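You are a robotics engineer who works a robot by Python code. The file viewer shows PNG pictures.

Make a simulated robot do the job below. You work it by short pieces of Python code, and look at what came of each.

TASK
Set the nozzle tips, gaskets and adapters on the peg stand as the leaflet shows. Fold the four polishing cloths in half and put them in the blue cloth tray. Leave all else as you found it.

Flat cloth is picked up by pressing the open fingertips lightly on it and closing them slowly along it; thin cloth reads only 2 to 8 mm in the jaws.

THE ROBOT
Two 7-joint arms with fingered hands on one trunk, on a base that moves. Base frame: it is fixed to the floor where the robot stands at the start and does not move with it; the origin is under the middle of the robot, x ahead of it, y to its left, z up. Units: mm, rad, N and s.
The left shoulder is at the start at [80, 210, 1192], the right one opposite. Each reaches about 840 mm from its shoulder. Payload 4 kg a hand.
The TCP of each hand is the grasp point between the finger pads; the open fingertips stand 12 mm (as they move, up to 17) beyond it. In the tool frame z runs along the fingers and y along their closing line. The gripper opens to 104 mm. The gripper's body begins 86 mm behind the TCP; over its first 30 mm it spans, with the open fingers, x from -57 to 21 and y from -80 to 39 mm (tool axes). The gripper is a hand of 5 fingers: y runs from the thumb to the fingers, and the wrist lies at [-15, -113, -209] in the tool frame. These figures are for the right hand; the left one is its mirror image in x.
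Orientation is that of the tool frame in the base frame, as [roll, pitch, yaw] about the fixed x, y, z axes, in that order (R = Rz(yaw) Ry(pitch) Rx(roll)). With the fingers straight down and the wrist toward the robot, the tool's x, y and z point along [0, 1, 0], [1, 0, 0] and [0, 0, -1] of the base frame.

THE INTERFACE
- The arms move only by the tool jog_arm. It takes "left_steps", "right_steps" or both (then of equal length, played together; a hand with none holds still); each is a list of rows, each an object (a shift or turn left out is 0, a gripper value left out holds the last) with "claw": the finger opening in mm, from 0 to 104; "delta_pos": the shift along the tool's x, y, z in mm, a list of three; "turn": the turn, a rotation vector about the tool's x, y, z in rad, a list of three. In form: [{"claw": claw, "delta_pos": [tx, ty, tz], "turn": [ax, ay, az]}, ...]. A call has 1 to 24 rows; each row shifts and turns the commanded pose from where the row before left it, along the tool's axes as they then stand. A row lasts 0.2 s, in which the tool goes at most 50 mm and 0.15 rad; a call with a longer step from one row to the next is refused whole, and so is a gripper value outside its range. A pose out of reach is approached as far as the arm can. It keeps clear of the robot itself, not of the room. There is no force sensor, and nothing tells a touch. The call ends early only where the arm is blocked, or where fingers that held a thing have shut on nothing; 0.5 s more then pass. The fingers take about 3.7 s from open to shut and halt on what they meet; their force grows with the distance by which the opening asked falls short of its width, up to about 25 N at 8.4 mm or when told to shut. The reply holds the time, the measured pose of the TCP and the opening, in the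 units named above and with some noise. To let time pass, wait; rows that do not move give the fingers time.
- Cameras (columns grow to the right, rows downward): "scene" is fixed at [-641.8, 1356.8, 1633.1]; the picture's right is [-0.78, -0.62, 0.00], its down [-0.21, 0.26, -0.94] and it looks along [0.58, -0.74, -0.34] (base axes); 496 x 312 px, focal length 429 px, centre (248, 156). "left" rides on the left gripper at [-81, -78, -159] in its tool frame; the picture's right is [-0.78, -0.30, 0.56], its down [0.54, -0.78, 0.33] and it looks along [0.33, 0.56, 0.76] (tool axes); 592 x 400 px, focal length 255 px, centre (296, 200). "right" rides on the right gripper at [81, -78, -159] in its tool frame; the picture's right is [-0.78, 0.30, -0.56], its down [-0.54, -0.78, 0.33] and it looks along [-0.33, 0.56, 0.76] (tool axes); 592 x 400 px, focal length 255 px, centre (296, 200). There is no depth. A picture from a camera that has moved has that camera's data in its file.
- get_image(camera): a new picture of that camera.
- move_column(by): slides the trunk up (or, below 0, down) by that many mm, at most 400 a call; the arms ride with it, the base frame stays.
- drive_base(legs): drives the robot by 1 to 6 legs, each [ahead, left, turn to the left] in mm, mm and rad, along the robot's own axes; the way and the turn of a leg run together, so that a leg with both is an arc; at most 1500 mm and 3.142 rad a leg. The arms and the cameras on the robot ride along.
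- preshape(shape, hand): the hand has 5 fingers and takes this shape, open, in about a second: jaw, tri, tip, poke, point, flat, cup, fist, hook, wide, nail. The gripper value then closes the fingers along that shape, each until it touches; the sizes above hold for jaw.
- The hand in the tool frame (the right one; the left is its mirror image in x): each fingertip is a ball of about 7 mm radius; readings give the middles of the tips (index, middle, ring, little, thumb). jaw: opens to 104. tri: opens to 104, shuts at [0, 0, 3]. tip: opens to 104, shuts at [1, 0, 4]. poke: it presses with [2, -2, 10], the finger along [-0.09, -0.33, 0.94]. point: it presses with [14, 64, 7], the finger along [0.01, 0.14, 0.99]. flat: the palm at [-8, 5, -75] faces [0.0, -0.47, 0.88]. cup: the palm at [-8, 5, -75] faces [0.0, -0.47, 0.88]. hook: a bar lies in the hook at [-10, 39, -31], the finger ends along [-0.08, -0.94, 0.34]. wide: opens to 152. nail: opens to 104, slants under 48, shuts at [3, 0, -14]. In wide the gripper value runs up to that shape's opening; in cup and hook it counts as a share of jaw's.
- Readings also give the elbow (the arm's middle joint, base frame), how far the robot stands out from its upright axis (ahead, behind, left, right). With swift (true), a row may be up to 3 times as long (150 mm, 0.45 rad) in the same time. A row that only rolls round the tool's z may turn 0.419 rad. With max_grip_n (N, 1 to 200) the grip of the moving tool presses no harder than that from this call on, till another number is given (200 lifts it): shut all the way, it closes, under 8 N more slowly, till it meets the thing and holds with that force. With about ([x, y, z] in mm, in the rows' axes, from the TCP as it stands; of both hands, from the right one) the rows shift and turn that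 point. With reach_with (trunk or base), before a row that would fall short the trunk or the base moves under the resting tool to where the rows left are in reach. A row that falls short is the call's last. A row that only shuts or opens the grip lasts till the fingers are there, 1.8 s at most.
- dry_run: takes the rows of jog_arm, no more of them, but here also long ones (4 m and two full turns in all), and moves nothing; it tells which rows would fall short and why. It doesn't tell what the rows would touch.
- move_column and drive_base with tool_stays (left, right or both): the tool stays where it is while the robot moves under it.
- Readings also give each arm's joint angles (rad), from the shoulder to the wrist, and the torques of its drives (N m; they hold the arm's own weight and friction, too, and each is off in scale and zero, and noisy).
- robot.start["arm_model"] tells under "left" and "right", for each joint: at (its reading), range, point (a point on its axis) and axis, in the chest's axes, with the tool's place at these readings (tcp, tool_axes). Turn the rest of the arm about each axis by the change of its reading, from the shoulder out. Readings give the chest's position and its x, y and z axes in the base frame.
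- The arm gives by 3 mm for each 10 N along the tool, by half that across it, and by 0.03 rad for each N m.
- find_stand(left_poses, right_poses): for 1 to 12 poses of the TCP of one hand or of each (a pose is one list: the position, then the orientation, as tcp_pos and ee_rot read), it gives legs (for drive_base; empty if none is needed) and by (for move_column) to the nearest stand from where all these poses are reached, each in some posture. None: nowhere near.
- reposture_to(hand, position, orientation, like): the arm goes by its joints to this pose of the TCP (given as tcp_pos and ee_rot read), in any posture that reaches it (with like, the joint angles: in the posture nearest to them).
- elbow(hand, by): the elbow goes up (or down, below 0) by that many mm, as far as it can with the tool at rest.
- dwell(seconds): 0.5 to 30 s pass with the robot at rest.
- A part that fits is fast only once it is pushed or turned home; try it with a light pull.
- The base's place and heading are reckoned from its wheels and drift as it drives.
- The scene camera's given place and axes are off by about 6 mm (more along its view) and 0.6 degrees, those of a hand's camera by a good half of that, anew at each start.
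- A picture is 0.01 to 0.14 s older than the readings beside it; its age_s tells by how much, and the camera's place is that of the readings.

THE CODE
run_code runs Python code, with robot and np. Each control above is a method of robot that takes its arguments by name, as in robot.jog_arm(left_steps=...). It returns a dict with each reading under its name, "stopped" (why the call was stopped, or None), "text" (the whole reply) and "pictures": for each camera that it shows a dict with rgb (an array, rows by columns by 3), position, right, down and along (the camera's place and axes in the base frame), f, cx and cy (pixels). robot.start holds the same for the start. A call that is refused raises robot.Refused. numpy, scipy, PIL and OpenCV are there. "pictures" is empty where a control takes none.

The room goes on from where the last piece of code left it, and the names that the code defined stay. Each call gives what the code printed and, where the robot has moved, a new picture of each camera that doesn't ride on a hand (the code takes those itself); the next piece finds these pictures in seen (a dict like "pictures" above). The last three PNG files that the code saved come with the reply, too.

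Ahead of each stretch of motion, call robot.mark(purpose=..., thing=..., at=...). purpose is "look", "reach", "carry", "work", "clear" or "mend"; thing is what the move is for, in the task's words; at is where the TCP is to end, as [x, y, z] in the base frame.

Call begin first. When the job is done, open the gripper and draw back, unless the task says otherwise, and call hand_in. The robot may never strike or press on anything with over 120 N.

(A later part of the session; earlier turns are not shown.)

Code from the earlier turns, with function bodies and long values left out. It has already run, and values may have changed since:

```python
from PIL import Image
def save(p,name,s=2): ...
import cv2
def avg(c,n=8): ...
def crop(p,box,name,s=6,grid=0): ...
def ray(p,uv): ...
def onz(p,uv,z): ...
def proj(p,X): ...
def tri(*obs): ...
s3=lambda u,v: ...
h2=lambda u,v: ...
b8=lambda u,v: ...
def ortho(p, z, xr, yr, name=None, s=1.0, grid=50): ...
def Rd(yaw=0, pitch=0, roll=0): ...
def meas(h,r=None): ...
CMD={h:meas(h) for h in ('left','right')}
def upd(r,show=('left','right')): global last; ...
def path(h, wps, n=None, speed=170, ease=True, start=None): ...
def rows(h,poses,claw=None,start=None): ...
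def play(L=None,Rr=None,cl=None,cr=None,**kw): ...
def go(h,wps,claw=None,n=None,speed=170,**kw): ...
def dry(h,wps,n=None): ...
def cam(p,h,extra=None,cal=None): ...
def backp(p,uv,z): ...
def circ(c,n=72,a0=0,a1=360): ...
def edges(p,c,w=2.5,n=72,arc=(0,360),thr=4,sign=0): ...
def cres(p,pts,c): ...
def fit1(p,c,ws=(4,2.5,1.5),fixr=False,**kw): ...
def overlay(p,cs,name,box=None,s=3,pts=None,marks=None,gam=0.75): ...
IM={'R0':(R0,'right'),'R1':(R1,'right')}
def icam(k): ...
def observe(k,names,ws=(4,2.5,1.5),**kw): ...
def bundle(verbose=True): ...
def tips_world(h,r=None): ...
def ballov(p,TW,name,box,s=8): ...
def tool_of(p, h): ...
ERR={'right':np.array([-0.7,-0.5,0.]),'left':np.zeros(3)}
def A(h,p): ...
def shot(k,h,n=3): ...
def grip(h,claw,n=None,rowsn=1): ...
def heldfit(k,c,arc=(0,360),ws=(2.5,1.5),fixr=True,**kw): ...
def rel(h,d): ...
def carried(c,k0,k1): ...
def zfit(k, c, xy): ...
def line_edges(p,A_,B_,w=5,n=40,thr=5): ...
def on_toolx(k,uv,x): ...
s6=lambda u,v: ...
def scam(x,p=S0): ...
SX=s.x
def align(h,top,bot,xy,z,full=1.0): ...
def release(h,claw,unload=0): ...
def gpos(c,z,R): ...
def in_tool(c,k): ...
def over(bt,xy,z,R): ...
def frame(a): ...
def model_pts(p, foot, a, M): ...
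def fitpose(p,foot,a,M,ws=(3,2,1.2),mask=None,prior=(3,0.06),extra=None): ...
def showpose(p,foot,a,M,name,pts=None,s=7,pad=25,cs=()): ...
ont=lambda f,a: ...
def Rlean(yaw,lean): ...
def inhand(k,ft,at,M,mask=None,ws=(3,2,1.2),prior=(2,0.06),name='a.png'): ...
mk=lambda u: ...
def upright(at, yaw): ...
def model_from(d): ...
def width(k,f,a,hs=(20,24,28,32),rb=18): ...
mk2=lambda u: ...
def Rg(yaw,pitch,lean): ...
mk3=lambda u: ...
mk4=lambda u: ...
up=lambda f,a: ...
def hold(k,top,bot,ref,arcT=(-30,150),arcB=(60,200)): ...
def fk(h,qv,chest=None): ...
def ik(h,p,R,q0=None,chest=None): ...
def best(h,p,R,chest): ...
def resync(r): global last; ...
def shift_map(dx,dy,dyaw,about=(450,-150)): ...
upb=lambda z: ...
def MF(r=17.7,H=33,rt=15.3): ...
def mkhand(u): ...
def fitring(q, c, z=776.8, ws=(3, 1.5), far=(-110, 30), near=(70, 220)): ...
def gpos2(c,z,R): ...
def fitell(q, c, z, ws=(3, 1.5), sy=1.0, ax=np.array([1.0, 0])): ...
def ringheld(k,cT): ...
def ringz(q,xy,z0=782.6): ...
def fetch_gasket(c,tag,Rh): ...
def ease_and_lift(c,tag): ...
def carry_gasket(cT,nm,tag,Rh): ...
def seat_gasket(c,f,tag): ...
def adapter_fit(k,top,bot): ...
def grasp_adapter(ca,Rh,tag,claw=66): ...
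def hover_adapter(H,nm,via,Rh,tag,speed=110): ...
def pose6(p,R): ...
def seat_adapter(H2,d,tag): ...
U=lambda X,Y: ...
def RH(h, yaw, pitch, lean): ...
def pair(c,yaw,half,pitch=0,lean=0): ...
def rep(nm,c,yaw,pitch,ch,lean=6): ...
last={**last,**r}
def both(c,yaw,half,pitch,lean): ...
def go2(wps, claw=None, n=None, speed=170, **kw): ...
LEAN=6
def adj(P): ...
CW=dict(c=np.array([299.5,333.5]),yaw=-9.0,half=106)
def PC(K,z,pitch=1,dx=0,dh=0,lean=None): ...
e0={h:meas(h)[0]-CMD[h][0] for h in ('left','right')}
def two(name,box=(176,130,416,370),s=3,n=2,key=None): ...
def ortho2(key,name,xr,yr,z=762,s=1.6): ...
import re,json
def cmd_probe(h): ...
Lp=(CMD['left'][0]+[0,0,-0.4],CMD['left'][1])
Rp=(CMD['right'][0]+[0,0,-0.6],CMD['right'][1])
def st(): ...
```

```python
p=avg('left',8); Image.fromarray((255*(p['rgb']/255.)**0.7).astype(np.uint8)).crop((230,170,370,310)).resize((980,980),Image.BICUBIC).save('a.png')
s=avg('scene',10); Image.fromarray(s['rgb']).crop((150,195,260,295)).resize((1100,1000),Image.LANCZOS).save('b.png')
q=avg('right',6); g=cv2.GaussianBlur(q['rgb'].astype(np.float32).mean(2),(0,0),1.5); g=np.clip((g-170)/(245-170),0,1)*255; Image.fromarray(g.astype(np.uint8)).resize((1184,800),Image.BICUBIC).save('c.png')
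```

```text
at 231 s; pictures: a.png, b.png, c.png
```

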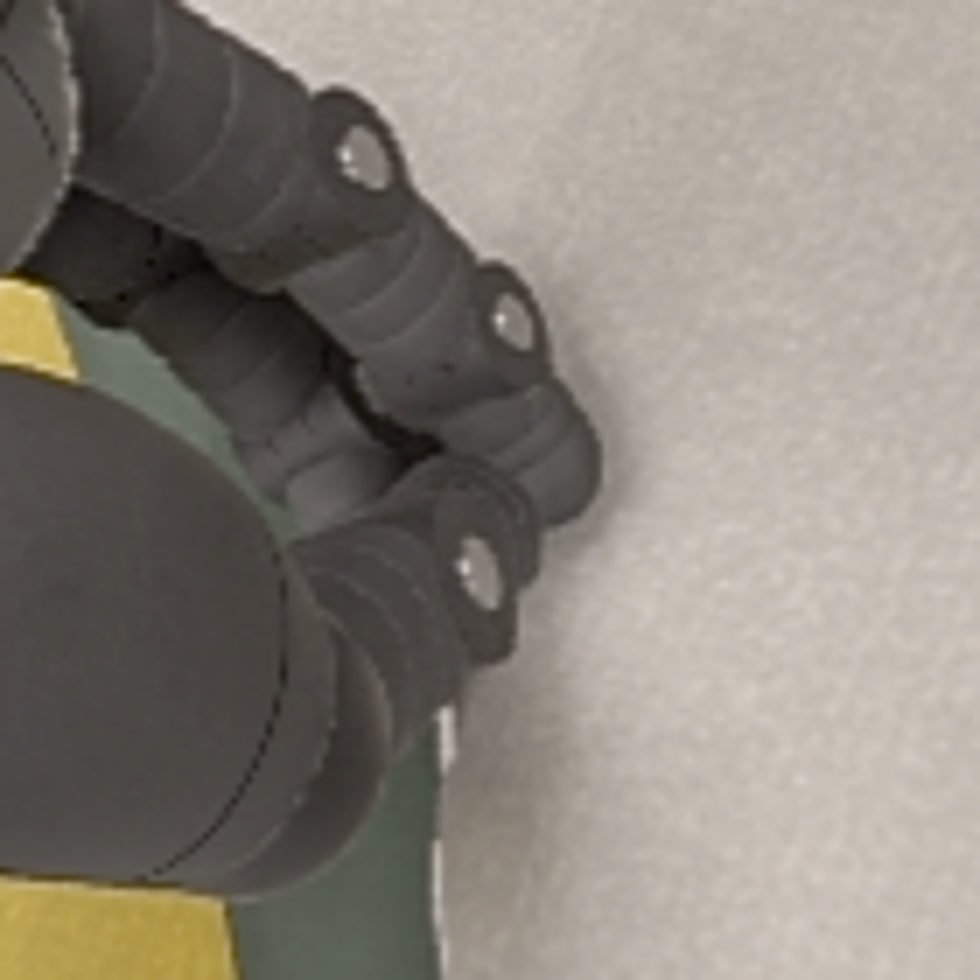

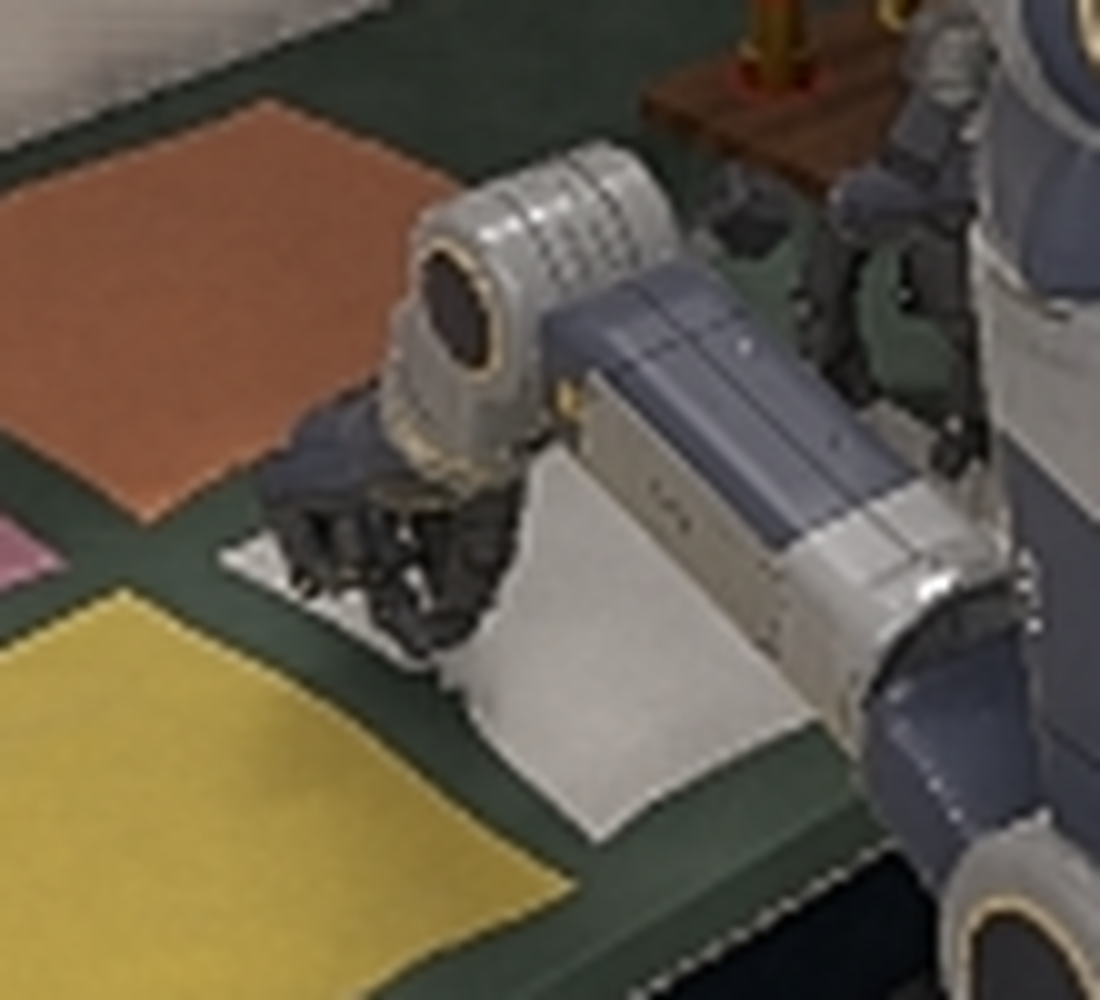

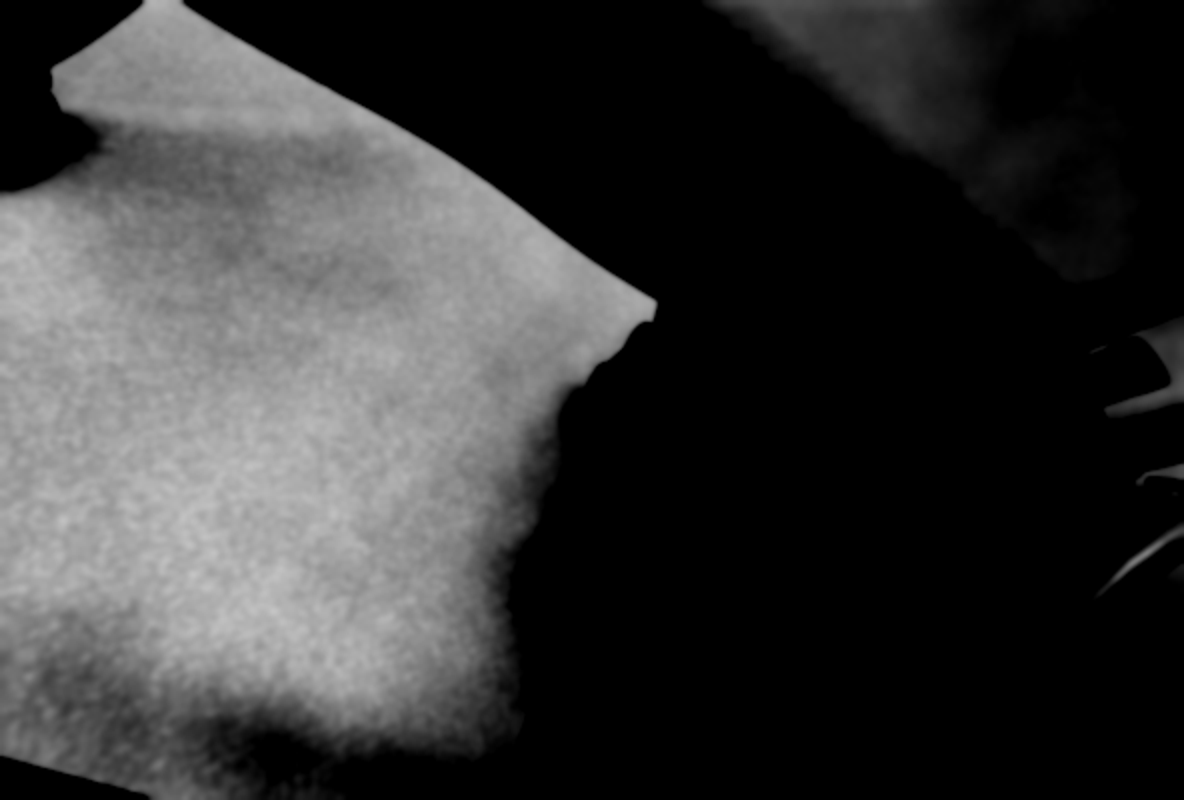

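```python
robot.mark(purpose='work',thing='white polishing cloth',at=[283,228,773])
p,R=CMD['right']; R=RH('right',CW['yaw'],2.2,LEAN-1)
ps=[(p+[0,0,2.0],R),(p+[0,0,2.1],R),(p+[0,0,2.0],R)]
r=play(None,ps,None,[None,52,52],max_grip_n=14); st()
ps=[(p+[0,0,z],R) for z in (0.8,0.0,-0.3,-0.4,-0.5,-0.6,-0.7,-0.75,-0.8,-0.85)]+[(p+[0,0,-0.85],R)]
r=play(None,ps,None,0); st()
two('a.png',key='W3'); ortho2('W3','b.png',(140,480),(160,520),s=2)
```

```text
right tcp [283.9 227.9 774.8] err [-0.36  0.19  0.24] roterr(mrad) [ 4. -4. -1.] grip 53.4 elbow [-134.0, 188.0, 907.0]
t 232.0 stopped None chest [-142.7, 331.9, 1191.7]
left [-0.2 -0.1  2.5] [[322.9, 428.4, 771.8], [321.7, 447.5, 772.4], [318.6, 437.8, 775.6]] [[-8.4, 7.8, 2.9], [10.1, 3.6, 0.3], [-0.2, 2.2, -1.8]]
right [-0.4  0.2  0.2] [[318.4, 232.7, 773.0], [316.1, 214.9, 771.3], [248.3, 234.3, 770.2]] [[9.9, 33.2, 4.1], [-8.2, 33.7, 4.2], [0.4, -36.3, 3.2]]
right tcp [283.3 228.1 773.2] err [-0.96  0.39  1.49] roterr(mrad) [-1. -5.  0.] grip 4.1 elbow [-135.0, 189.0, 908.0]
t 234.7 stopped None chest [-143.0, 332.2, 1191.8]
left [-0.3  0.   2.6] [[320.3, 427.0, 772.1], [321.6, 447.6, 772.5], [318.5, 437.2, 776.1]] [[-10.3, 5.6, 2.9], [10.1, 3.6, 0.3], [-1.0, 2.3, -2.2]]
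right [-1.   0.4  1.5] [[278.8, 234.5, 772.5], [280.4, 218.6, 770.3], [269.1, 230.3, 771.3]] [[5.6, -5.5, 1.0], [-10.0, -1.5, 2.0], [-0.1, -14.4, 1.3]]
at 235 s; pictures: scene, a.png, b.png
```

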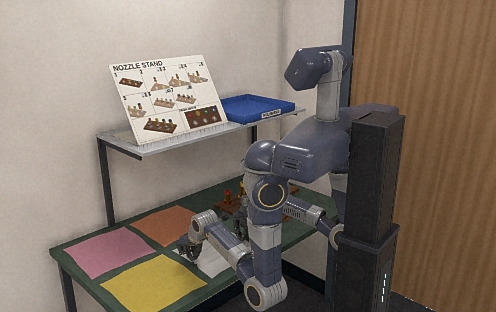

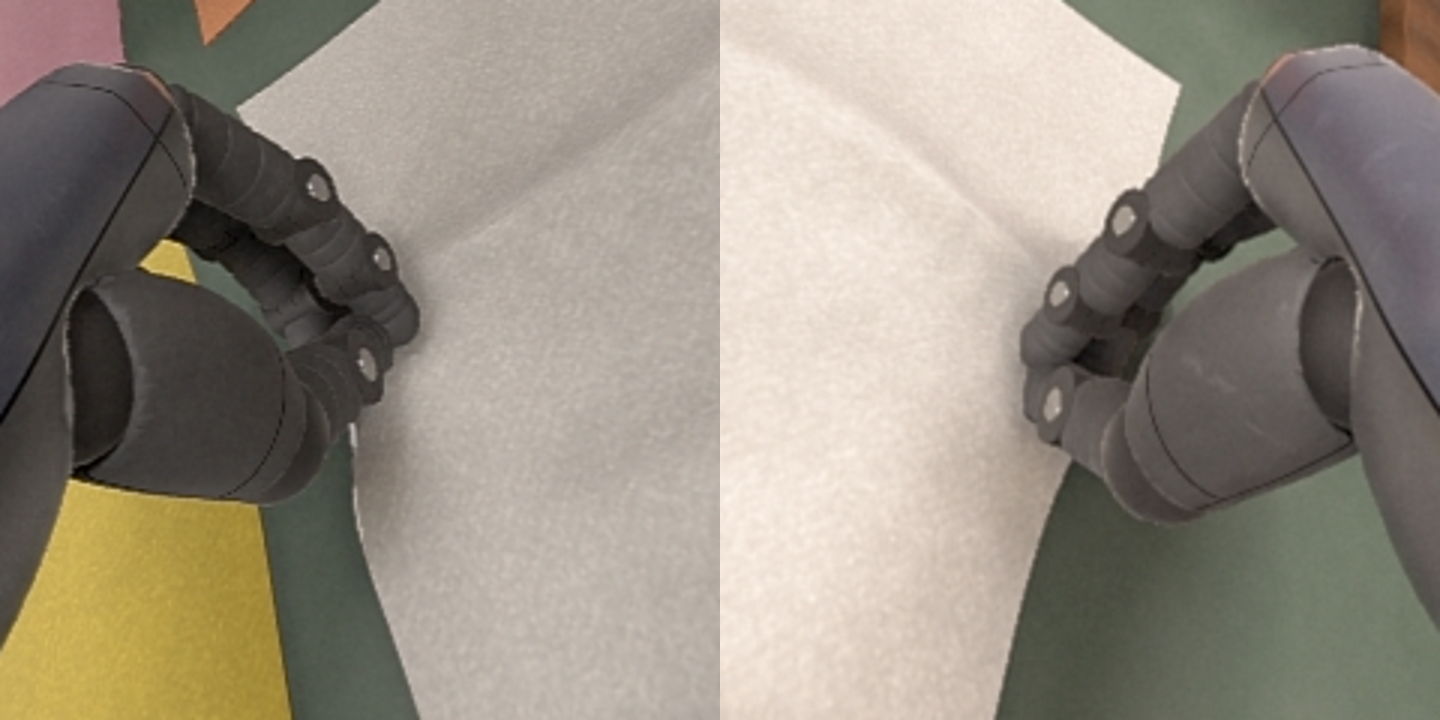

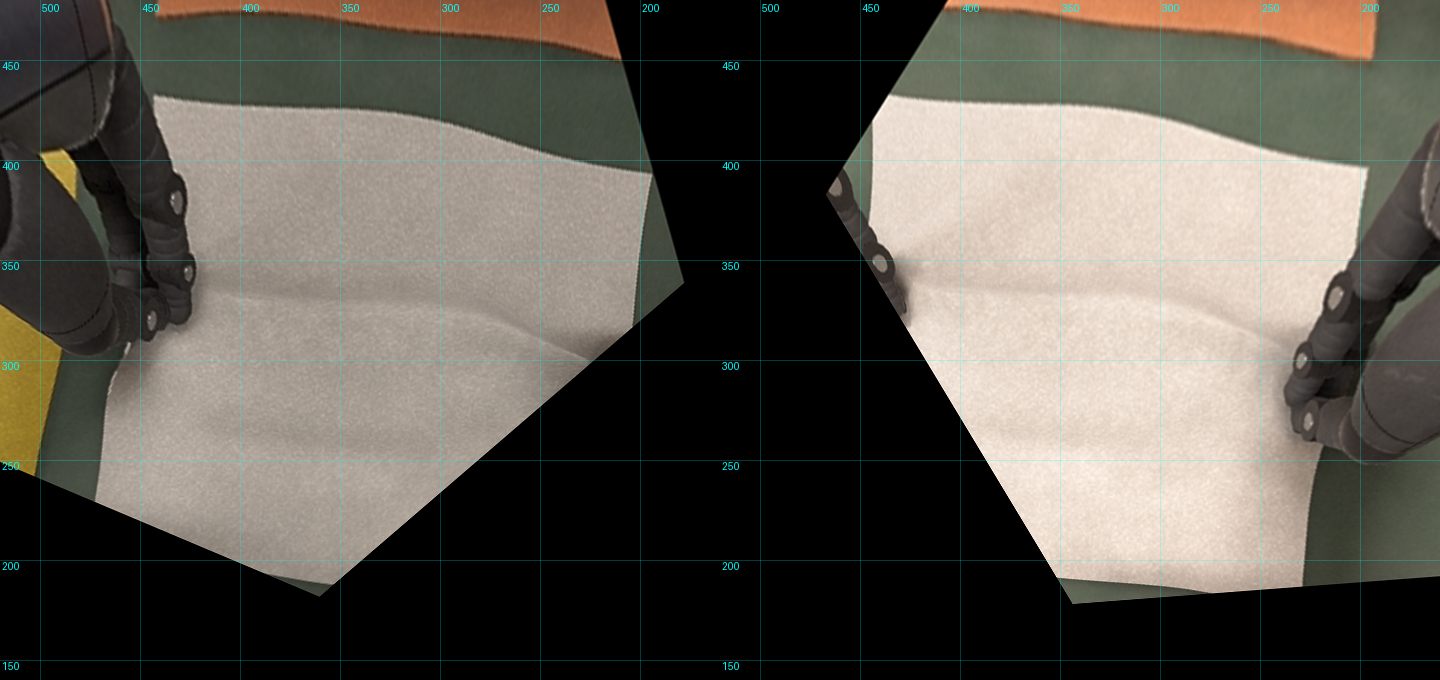

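```python
robot.mark(purpose='work',thing='white polishing cloth',at=[300,333,803])
def relb(d,dl=(0,0,0),dr=(0,0,0)): return {'left':(CMD['left'][0]+d+np.array(dl),CMD['left'][1]),'right':(CMD['right'][0]+d+np.array(dr),CMD['right'][1])}
r=go2([relb(np.array([0,0,32.]))],n=5); st()
two('a.png',key='W4',box=(56,60,416,400),s=2)
s=avg('scene',6); Image.fromarray(s['rgb']).crop((150,195,260,295)).resize((1100,1000),Image.LANCZOS).save('b.png')
```

```text
left tcp [316.6 438.4 804. ] err [-0.12  0.14  0.79] roterr(mrad) [-2.  2. -0.] grip 0.0 elbow [-60.0, 572.0, 893.0]
right tcp [283.7 227.9 803.7] err [-0.56  0.19 -0.01] roterr(mrad) [-1. -5. -2.] grip 2.6 elbow [-123.0, 175.0, 902.0]
t 236.8 stopped stopped in row 5 (left hand): the held thing left the tool; the commanded pose is now the measured one chest [-141.8, 332.1, 1191.7]
time_s: 236.8
left_tcp_pos: [316.6, 438.4, 804.0]
left_ee_rot: [3.124, 0.103, 1.41]
left_grip_width: 0.0
left_shape: tri
left_fingertips: [[-8.5, 7.8, 5.6], [9.0, 1.2, 1.6], [25.0, -6.5, -58.1], [37.5, -7.3, -64.1], [-1.9, 1.4, 0.3]]
left_joint angles: [0.824, 0.112, -1.073, 1.85, 0.11, -1.232, 0.155]
left_joint torques: [0.68, 2.26, 1.75, 5.89, -0.03, 0.93, -0.04]
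left_elbow: [-60.0, 572.0, 893.0]
right_tcp_pos: [283.7, 227.9, 803.7]
right_ee_rot: [3.098, -0.087, 1.416]
right_grip_width: 2.6
right_shape: tri
right_fingertips: [[7.9, 1.2, 3.2], [-9.0, 0.0, 1.7], [-25.3, -4.8, -66.9], [-36.5, -4.7, -72.2], [1.1, -11.6, 2.1]]
right_joint angles: [0.965, -0.237, -1.196, 1.957, -0.372, -1.178, 0.349]
right_joint torques: [-0.24, -0.67, -1.39, 3.83, -0.34, 0.51, 0.07]
right_elbow: [-123.0, 175.0, 902.0]
left joints allow a turn about the tool's z of: [3.665, -1.396]
right joints allow a turn about the tool's z of: [1.571, -4.189]
trunk travel left (down, up): [-567.0, 273.0]
robot x, y, heading: [-144.6, 335.4, 0.001]
stands out: [510.0, 270.0, 300.0, 300.0]
chest position: [-141.8, 332.1, 1191.7]
chest axes: [[1.0, 0.0005, -0.0014], [-0.0005, 1.0, -0.0002], [0.0014, 0.0002, 1.0]]
stopped in row 5 (left hand): the held thing left the tool; the commanded pose is now the measured one
left [-0.1  0.1  0.8] [[323.0, 428.2, 799.4], [319.2, 446.9, 801.5], [317.7, 436.3, 803.9]] [[-8.5, 7.8, 5.6], [9.0, 1.2, 1.6], [-1.9, 1.4, 0.3]]
right [-0.6  0.2 -0. ] [[286.3, 235.7, 801.3], [282.4, 219.2, 801.2], [272.5, 231.0, 801.2]] [[7.9, 1.2, 3.2], [-9.0, 0.0, 1.7], [1.1, -11.6, 2.1]]
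at 237 s; pictures: scene, a.png, b.png
```

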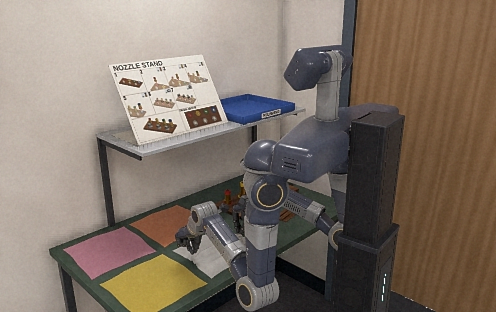

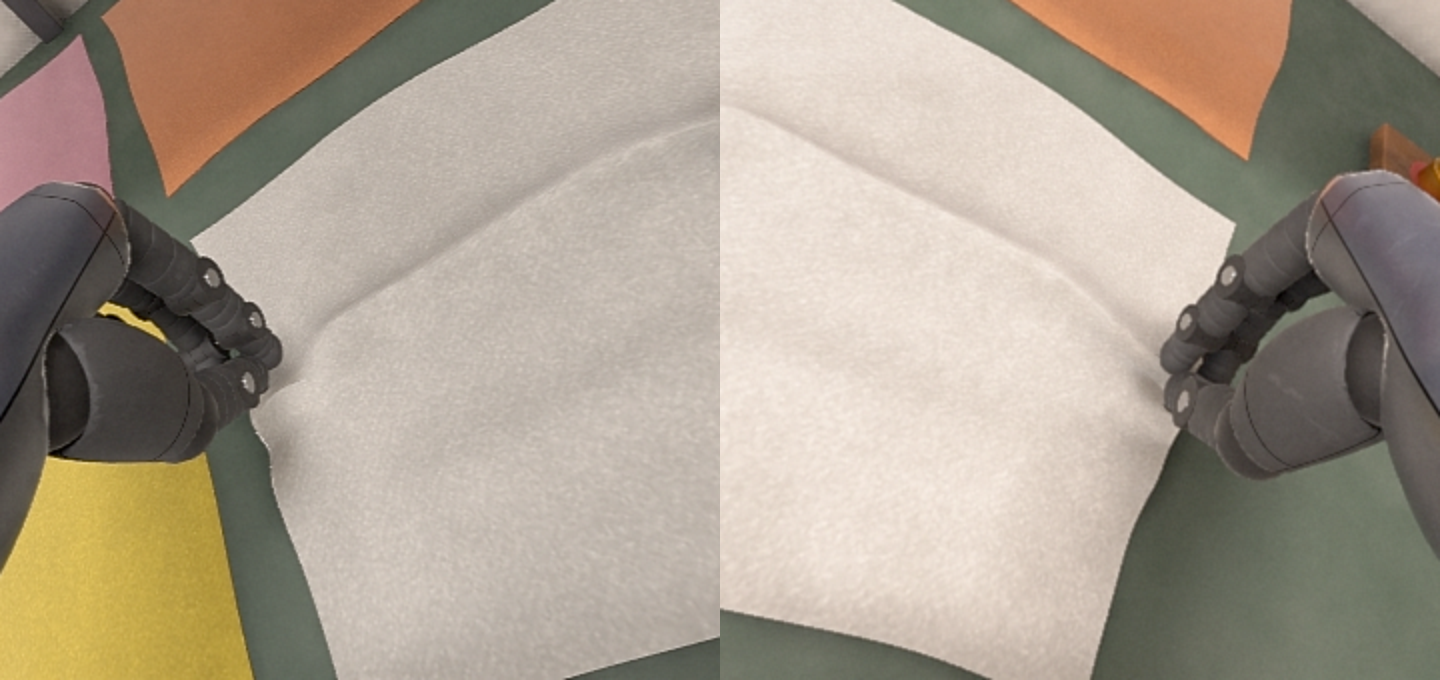

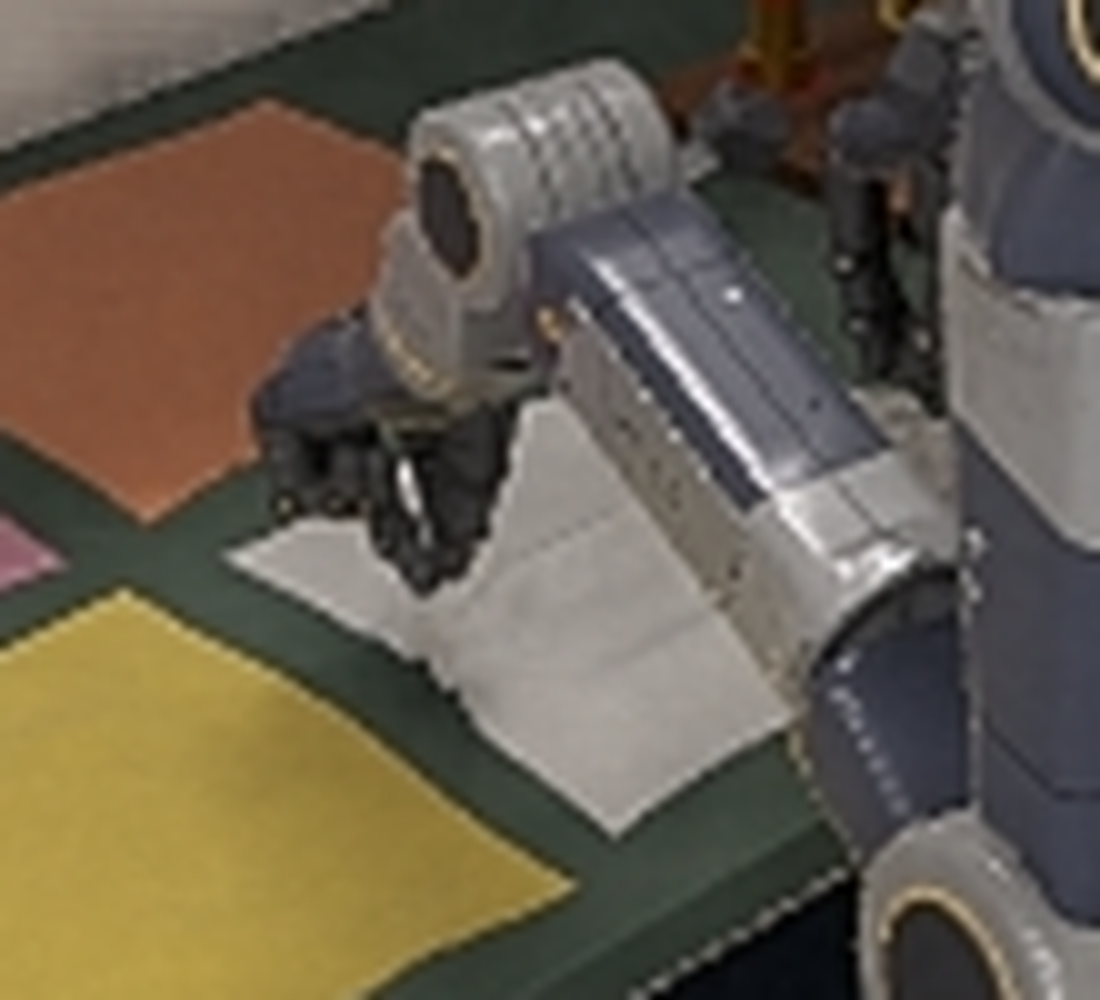

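```python
for h in ('left','right'): CMD[h]=(cmd_probe(h),meas(h)[1]); print(CMD[h][0],meas(h)[0])
save(IM['W4l'][0],'a.png',2)
ortho2('W4','b.png',(140,480),(160,520),s=2)
s=avg('scene',10); sc=scam(SX,s)
offs=np.array([2,-9,0.])
pc=meas('right')[0]+meas('right')[1]@np.array([81,-78,-159.])-offs
overlay(sc,[],'c.png',(205,190,245,230),20,marks=[pc,pc+meas('right')[1]@np.array([25,0,0.])],gam=0.6)
```

```text
[316.05 437.93 803.64] [316.6 438.4 804. ]
[283.55 227.27 803.27] [283.7 227.9 803.7]
at 237 s; pictures: scene, a.png, b.png, c.png
```

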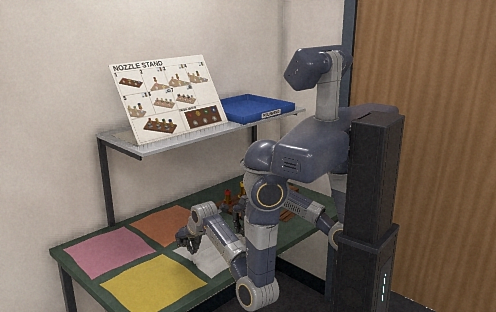

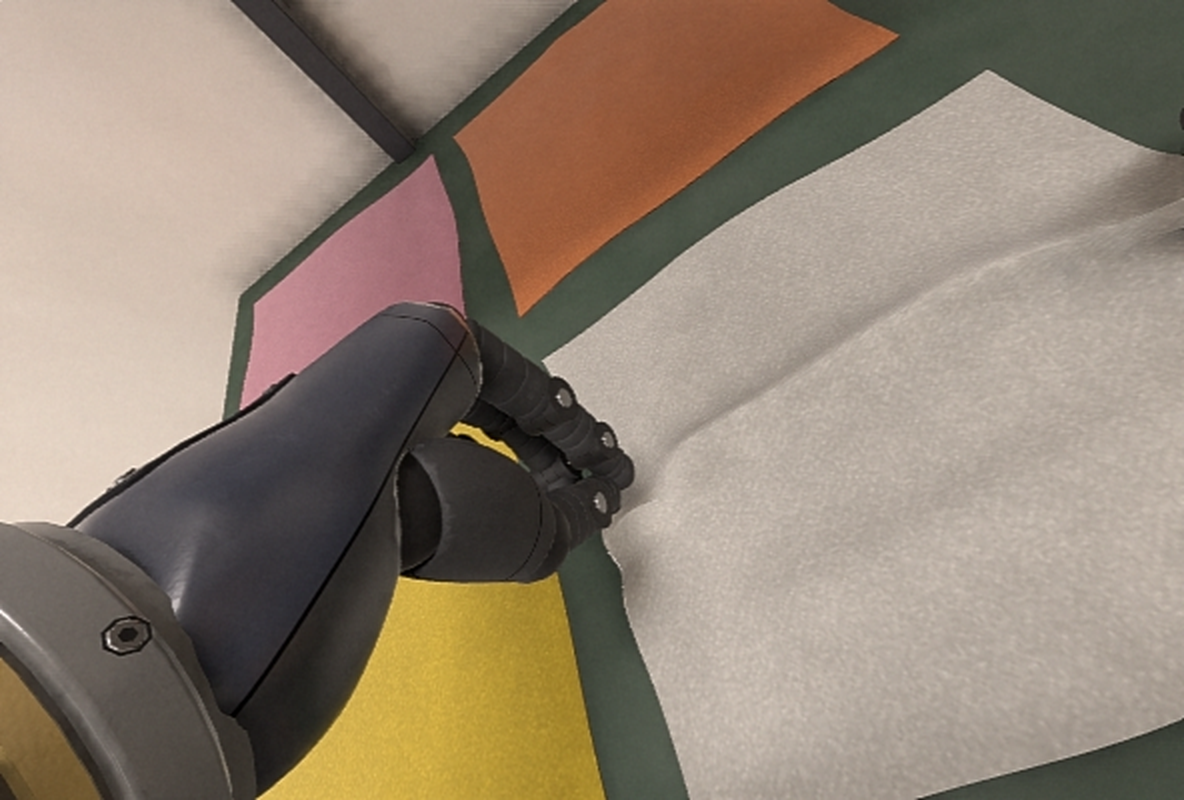

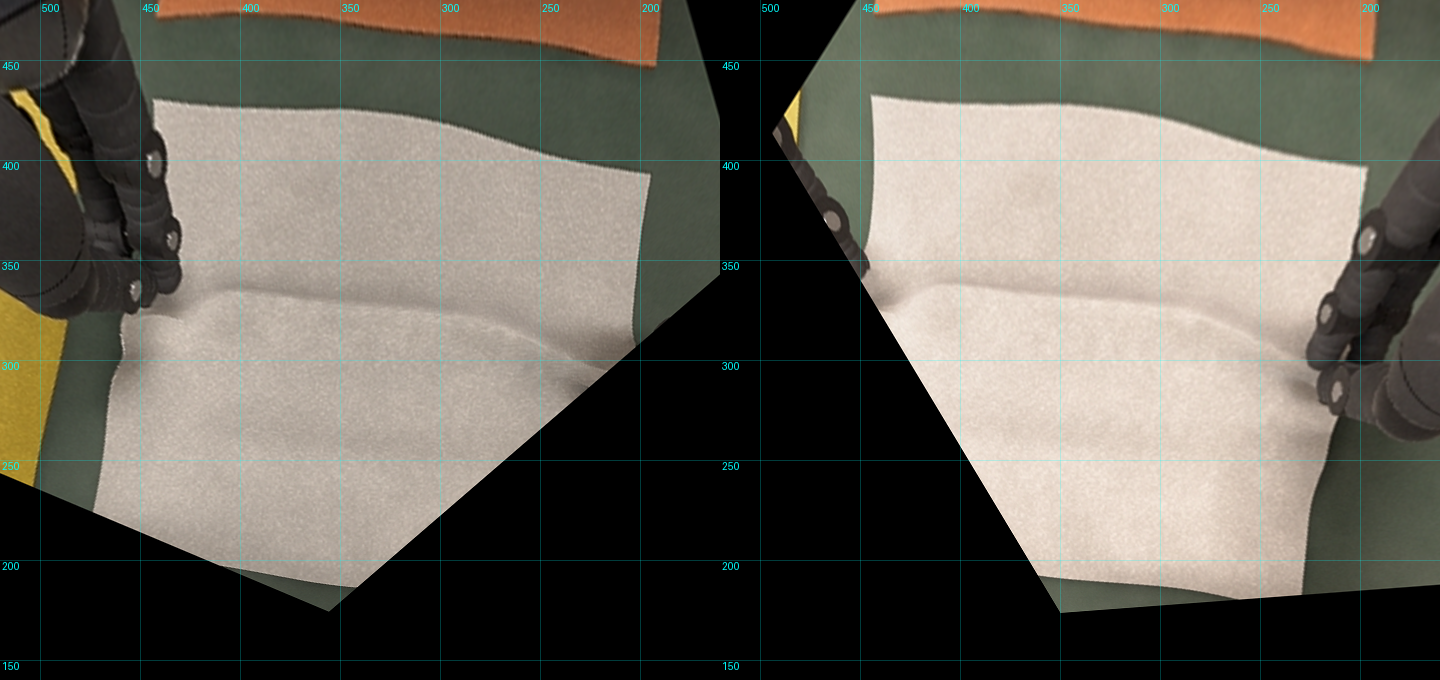

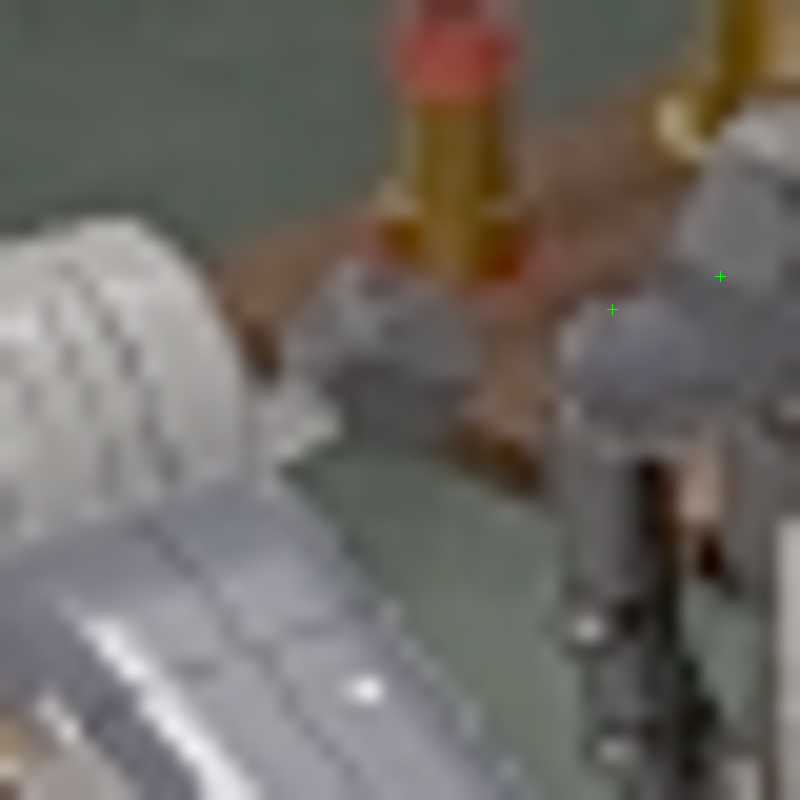

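```python
def enh(p,box,s,lo=None,hi=None):
    a=p['rgb'][box[1]:box[3],box[0]:box[2]].astype(np.float32)
    if lo is not None: a=np.clip((a-lo)/(hi-lo),0,1)*255
    return Image.fromarray(a.astype(np.uint8)).resize(((box[2]-box[0])*s,(box[3]-box[1])*s),Image.BICUBIC)
q=avg('right',10); enh(q,(210,170,350,310),7,40,240).save('a.png')
p=avg('left',10); enh(p,(472,20,592,160),7,20,200).save('b.png')
print(proj(cam(p,'left'),np.array([[279,228,795],[279,228,762],[279,240,790],[279,250,780.]])))
s=avg('scene',10); sc=scam(SX,s)
pl=meas('left')[0]+meas('left')[1]@np.array([-81,-78,-159.])-offs
overlay(sc,[],'c.png',(190,185,260,255),14,marks=[pc,pl,pl+meas('left')[1]@np.array([-25,0,0.]),np.array([279,228,795])-offs,np.array([279,228,762])-offs],gam=0.6)
```

```text
[[628.17  83.19]
 [600.99 121.11]
 [603.09 103.96]
 [579.83 126.13]]
at 237 s; pictures: a.png, b.png, c.png
```

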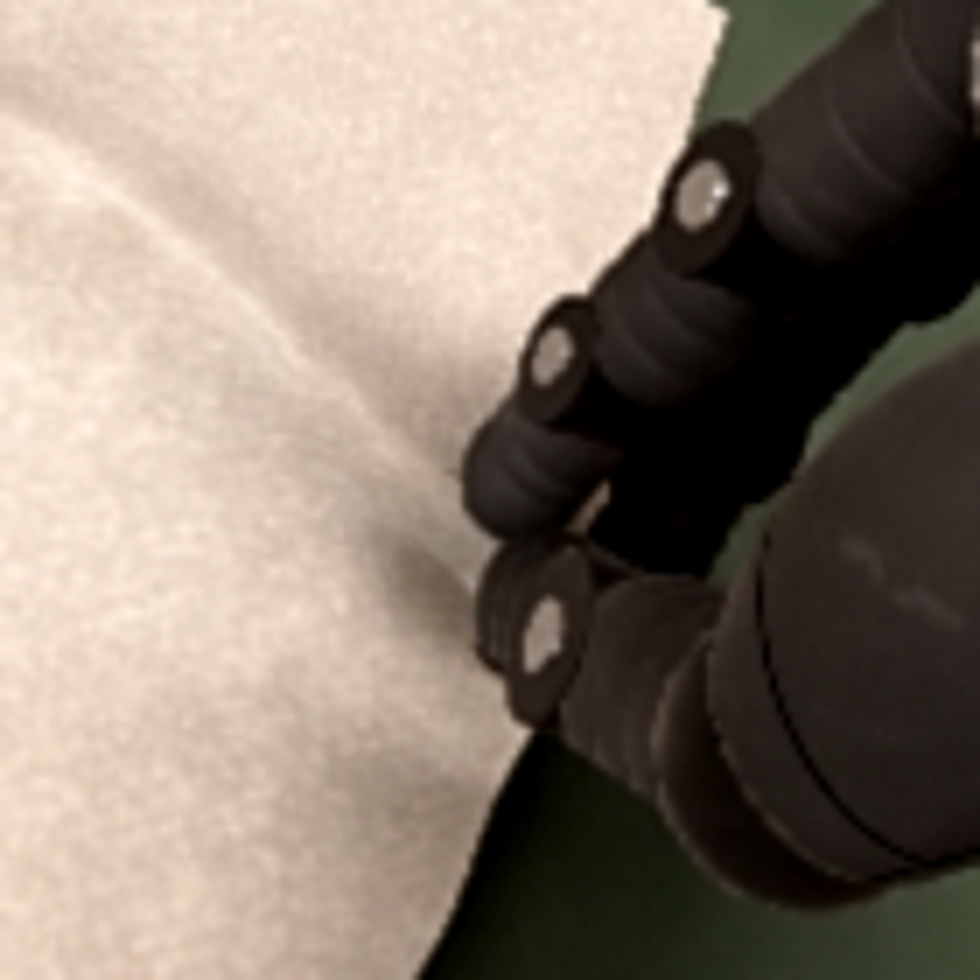

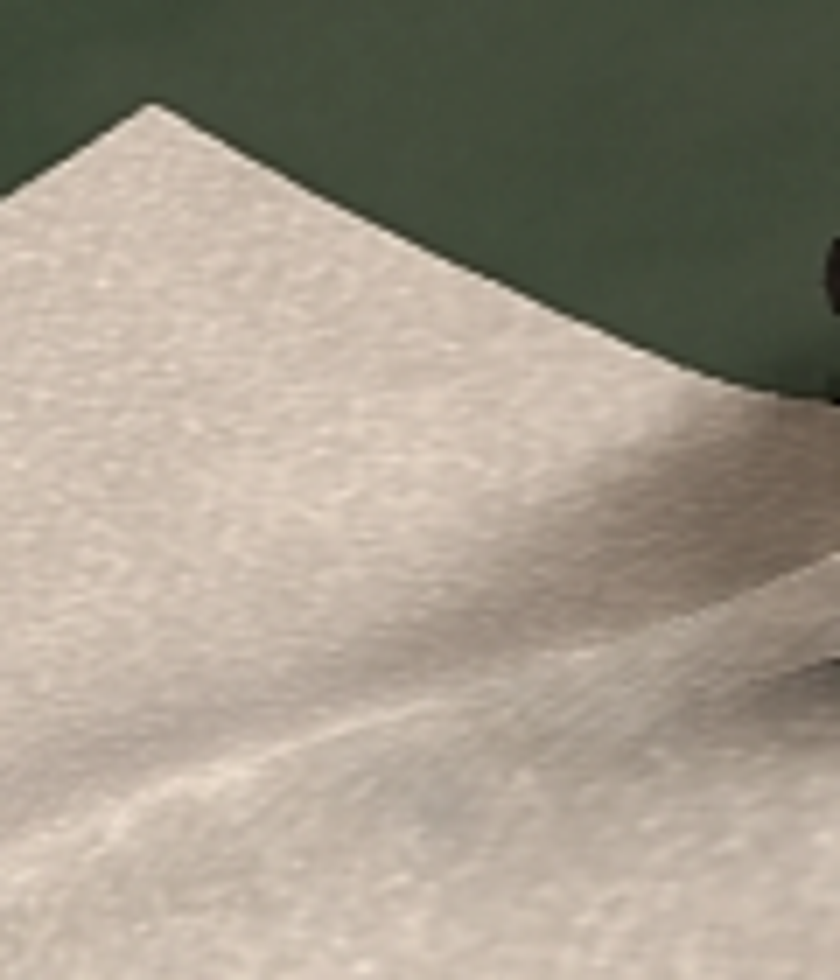

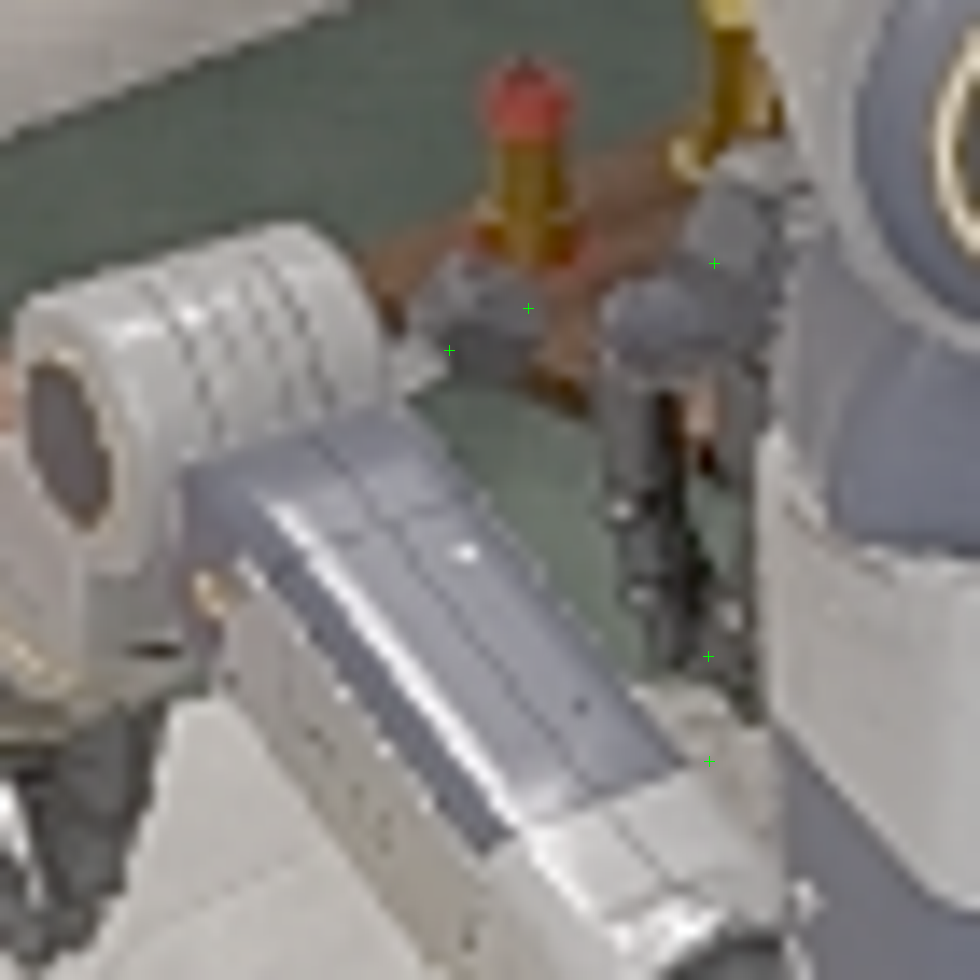

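```python
robot.mark(purpose='mend',thing='white polishing cloth',at=[303,333,772])
ERR['left']=np.array([0,0,0.6]); ERR['right']=np.array([-0.2,0.3,0.0])
def HP(pl,pr,zl,zr,yaw,pitch=0.7,lean=3): return adj({'left':(np.r_[pl,zl],RH('left',yaw,pitch,lean)),'right':(np.r_[pr,zr],RH('right',yaw,pitch,lean))})
pl,pr=np.array([316,438.]),np.array([290,227.])
r=go2([HP(pl,pr,800,800,-9.5),HP(pl,pr,782,782,-9.5)],claw=100,n=15,max_grip_n=12); st()
e0={h:meas(h)[0]-CMD[h][0] for h in ('left','right')}; ERR.update(e0)
two('a.png',key='W5',box=(56,60,416,400),s=2)
```

```text
left tcp [316.7 438.9 781.5] err [0.7 0.9 0.1] roterr(mrad) [-2. -0. -3.] grip 97.7 elbow [-68.0, 563.0, 892.0]
right tcp [290.5 227.7 781.7] err [ 0.3  1.  -0.3] roterr(mrad) [0. 4. 4.] grip 97.4 elbow [-108.0, 156.0, 896.0]
t 240.1 stopped None chest [-141.7, 332.1, 1191.7]
left [0.7 0.9 0.1] [[368.9, 419.6, 778.9], [374.6, 437.9, 777.7], [259.8, 448.8, 778.2]] [[-10.0, 54.7, 3.8], [9.0, 57.2, 4.0], [0.3, -57.8, 2.6]]
right [ 0.3  1.  -0.3] [[345.6, 226.8, 778.3], [345.1, 209.9, 777.8], [234.5, 237.3, 779.3]] [[7.8, 54.5, 4.3], [-9.0, 56.7, 3.9], [0.3, -56.8, 1.9]]
at 240 s; pictures: scene, a.png
```

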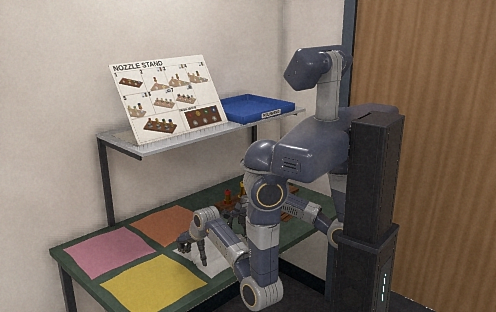

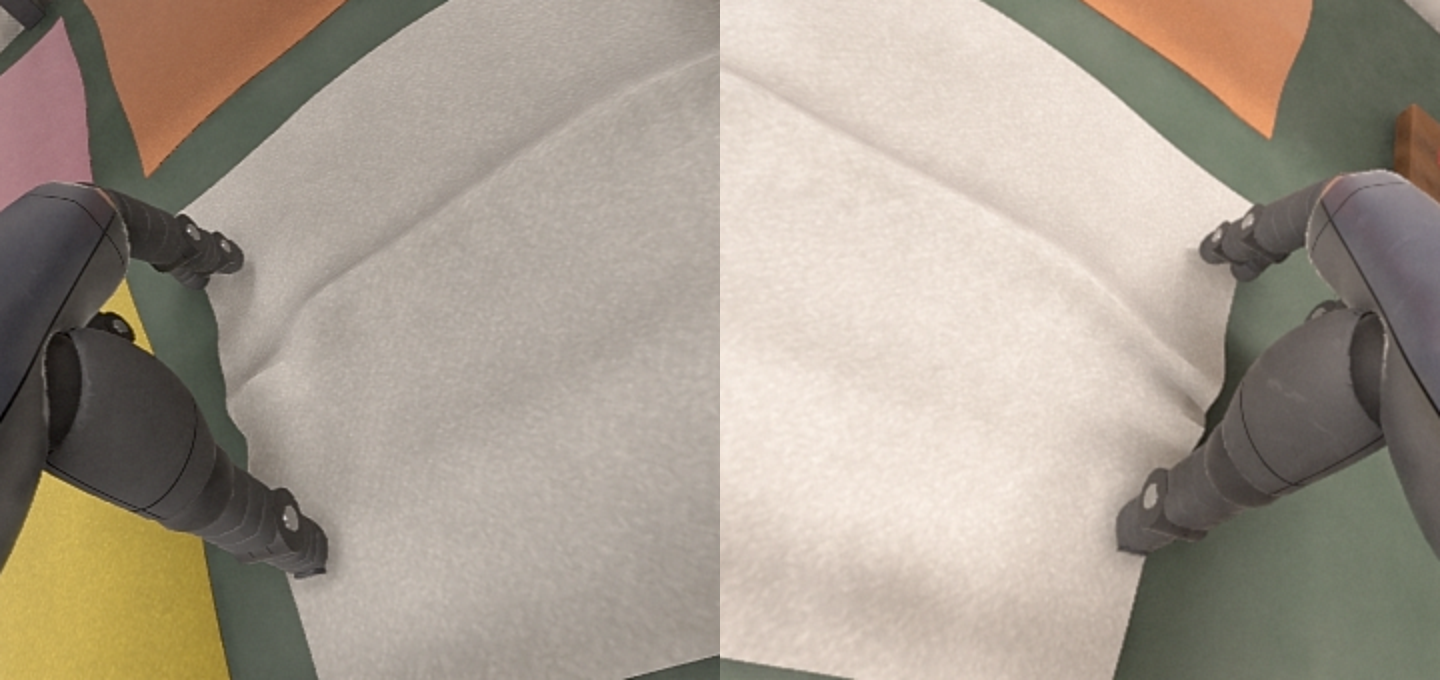

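```python
robot.mark(purpose='work',thing='white polishing cloth',at=[303,333,772])
def HP2(zl,zr,pl_=0.7,pr_=1.1): return adj({'left':(np.r_[pl,zl],RH('left',-9.5,pl_,3)),'right':(np.r_[pr,zr],RH('right',-9.5,pr_,3))})
zs=[777,774,772.3,771.2,771.0,770.9,770.85,770.8,770.75,770.7]
P=[HP2(z,z+0.7) for z in zs]
cl=[None,None,90,85,80,75,70,65,60,55]
r=play([p['left'] for p in P],[p['right'] for p in P],cl,cl); st()
two('a.png',key='W6',box=(56,60,416,400),s=2); ortho2('W6','b.png',(140,480),(160,520),s=2)
```

```text
left tcp [316.5 437.3 772.1] err [1.2 0.2 1.5] roterr(mrad) [-2. -0. -3.] grip 38.6 elbow [-72.0, 559.0, 892.0]
right tcp [290.  226.6 772.9] err [0.3 0.6 1.2] roterr(mrad) [ 1. -2.  4.] grip 39.7 elbow [-117.0, 167.0, 899.0]
t 245.8 stopped None chest [-142.3, 332.0, 1191.8]
left [1.2 0.2 1.5] [[341.2, 425.4, 769.9], [346.3, 441.6, 769.1], [295.3, 440.1, 769.9]] [[-7.4, 26.3, 2.9], [9.4, 28.6, 2.9], [-0.7, -21.4, 2.0]]
right [0.3 0.6 1.2] [[317.2, 230.9, 770.9], [314.2, 213.7, 769.3], [266.0, 232.0, 770.0]] [[8.5, 26.1, 3.0], [-9.0, 25.9, 3.7], [1.3, -24.6, 2.5]]
at 246 s; pictures: scene, a.png, b.png
```

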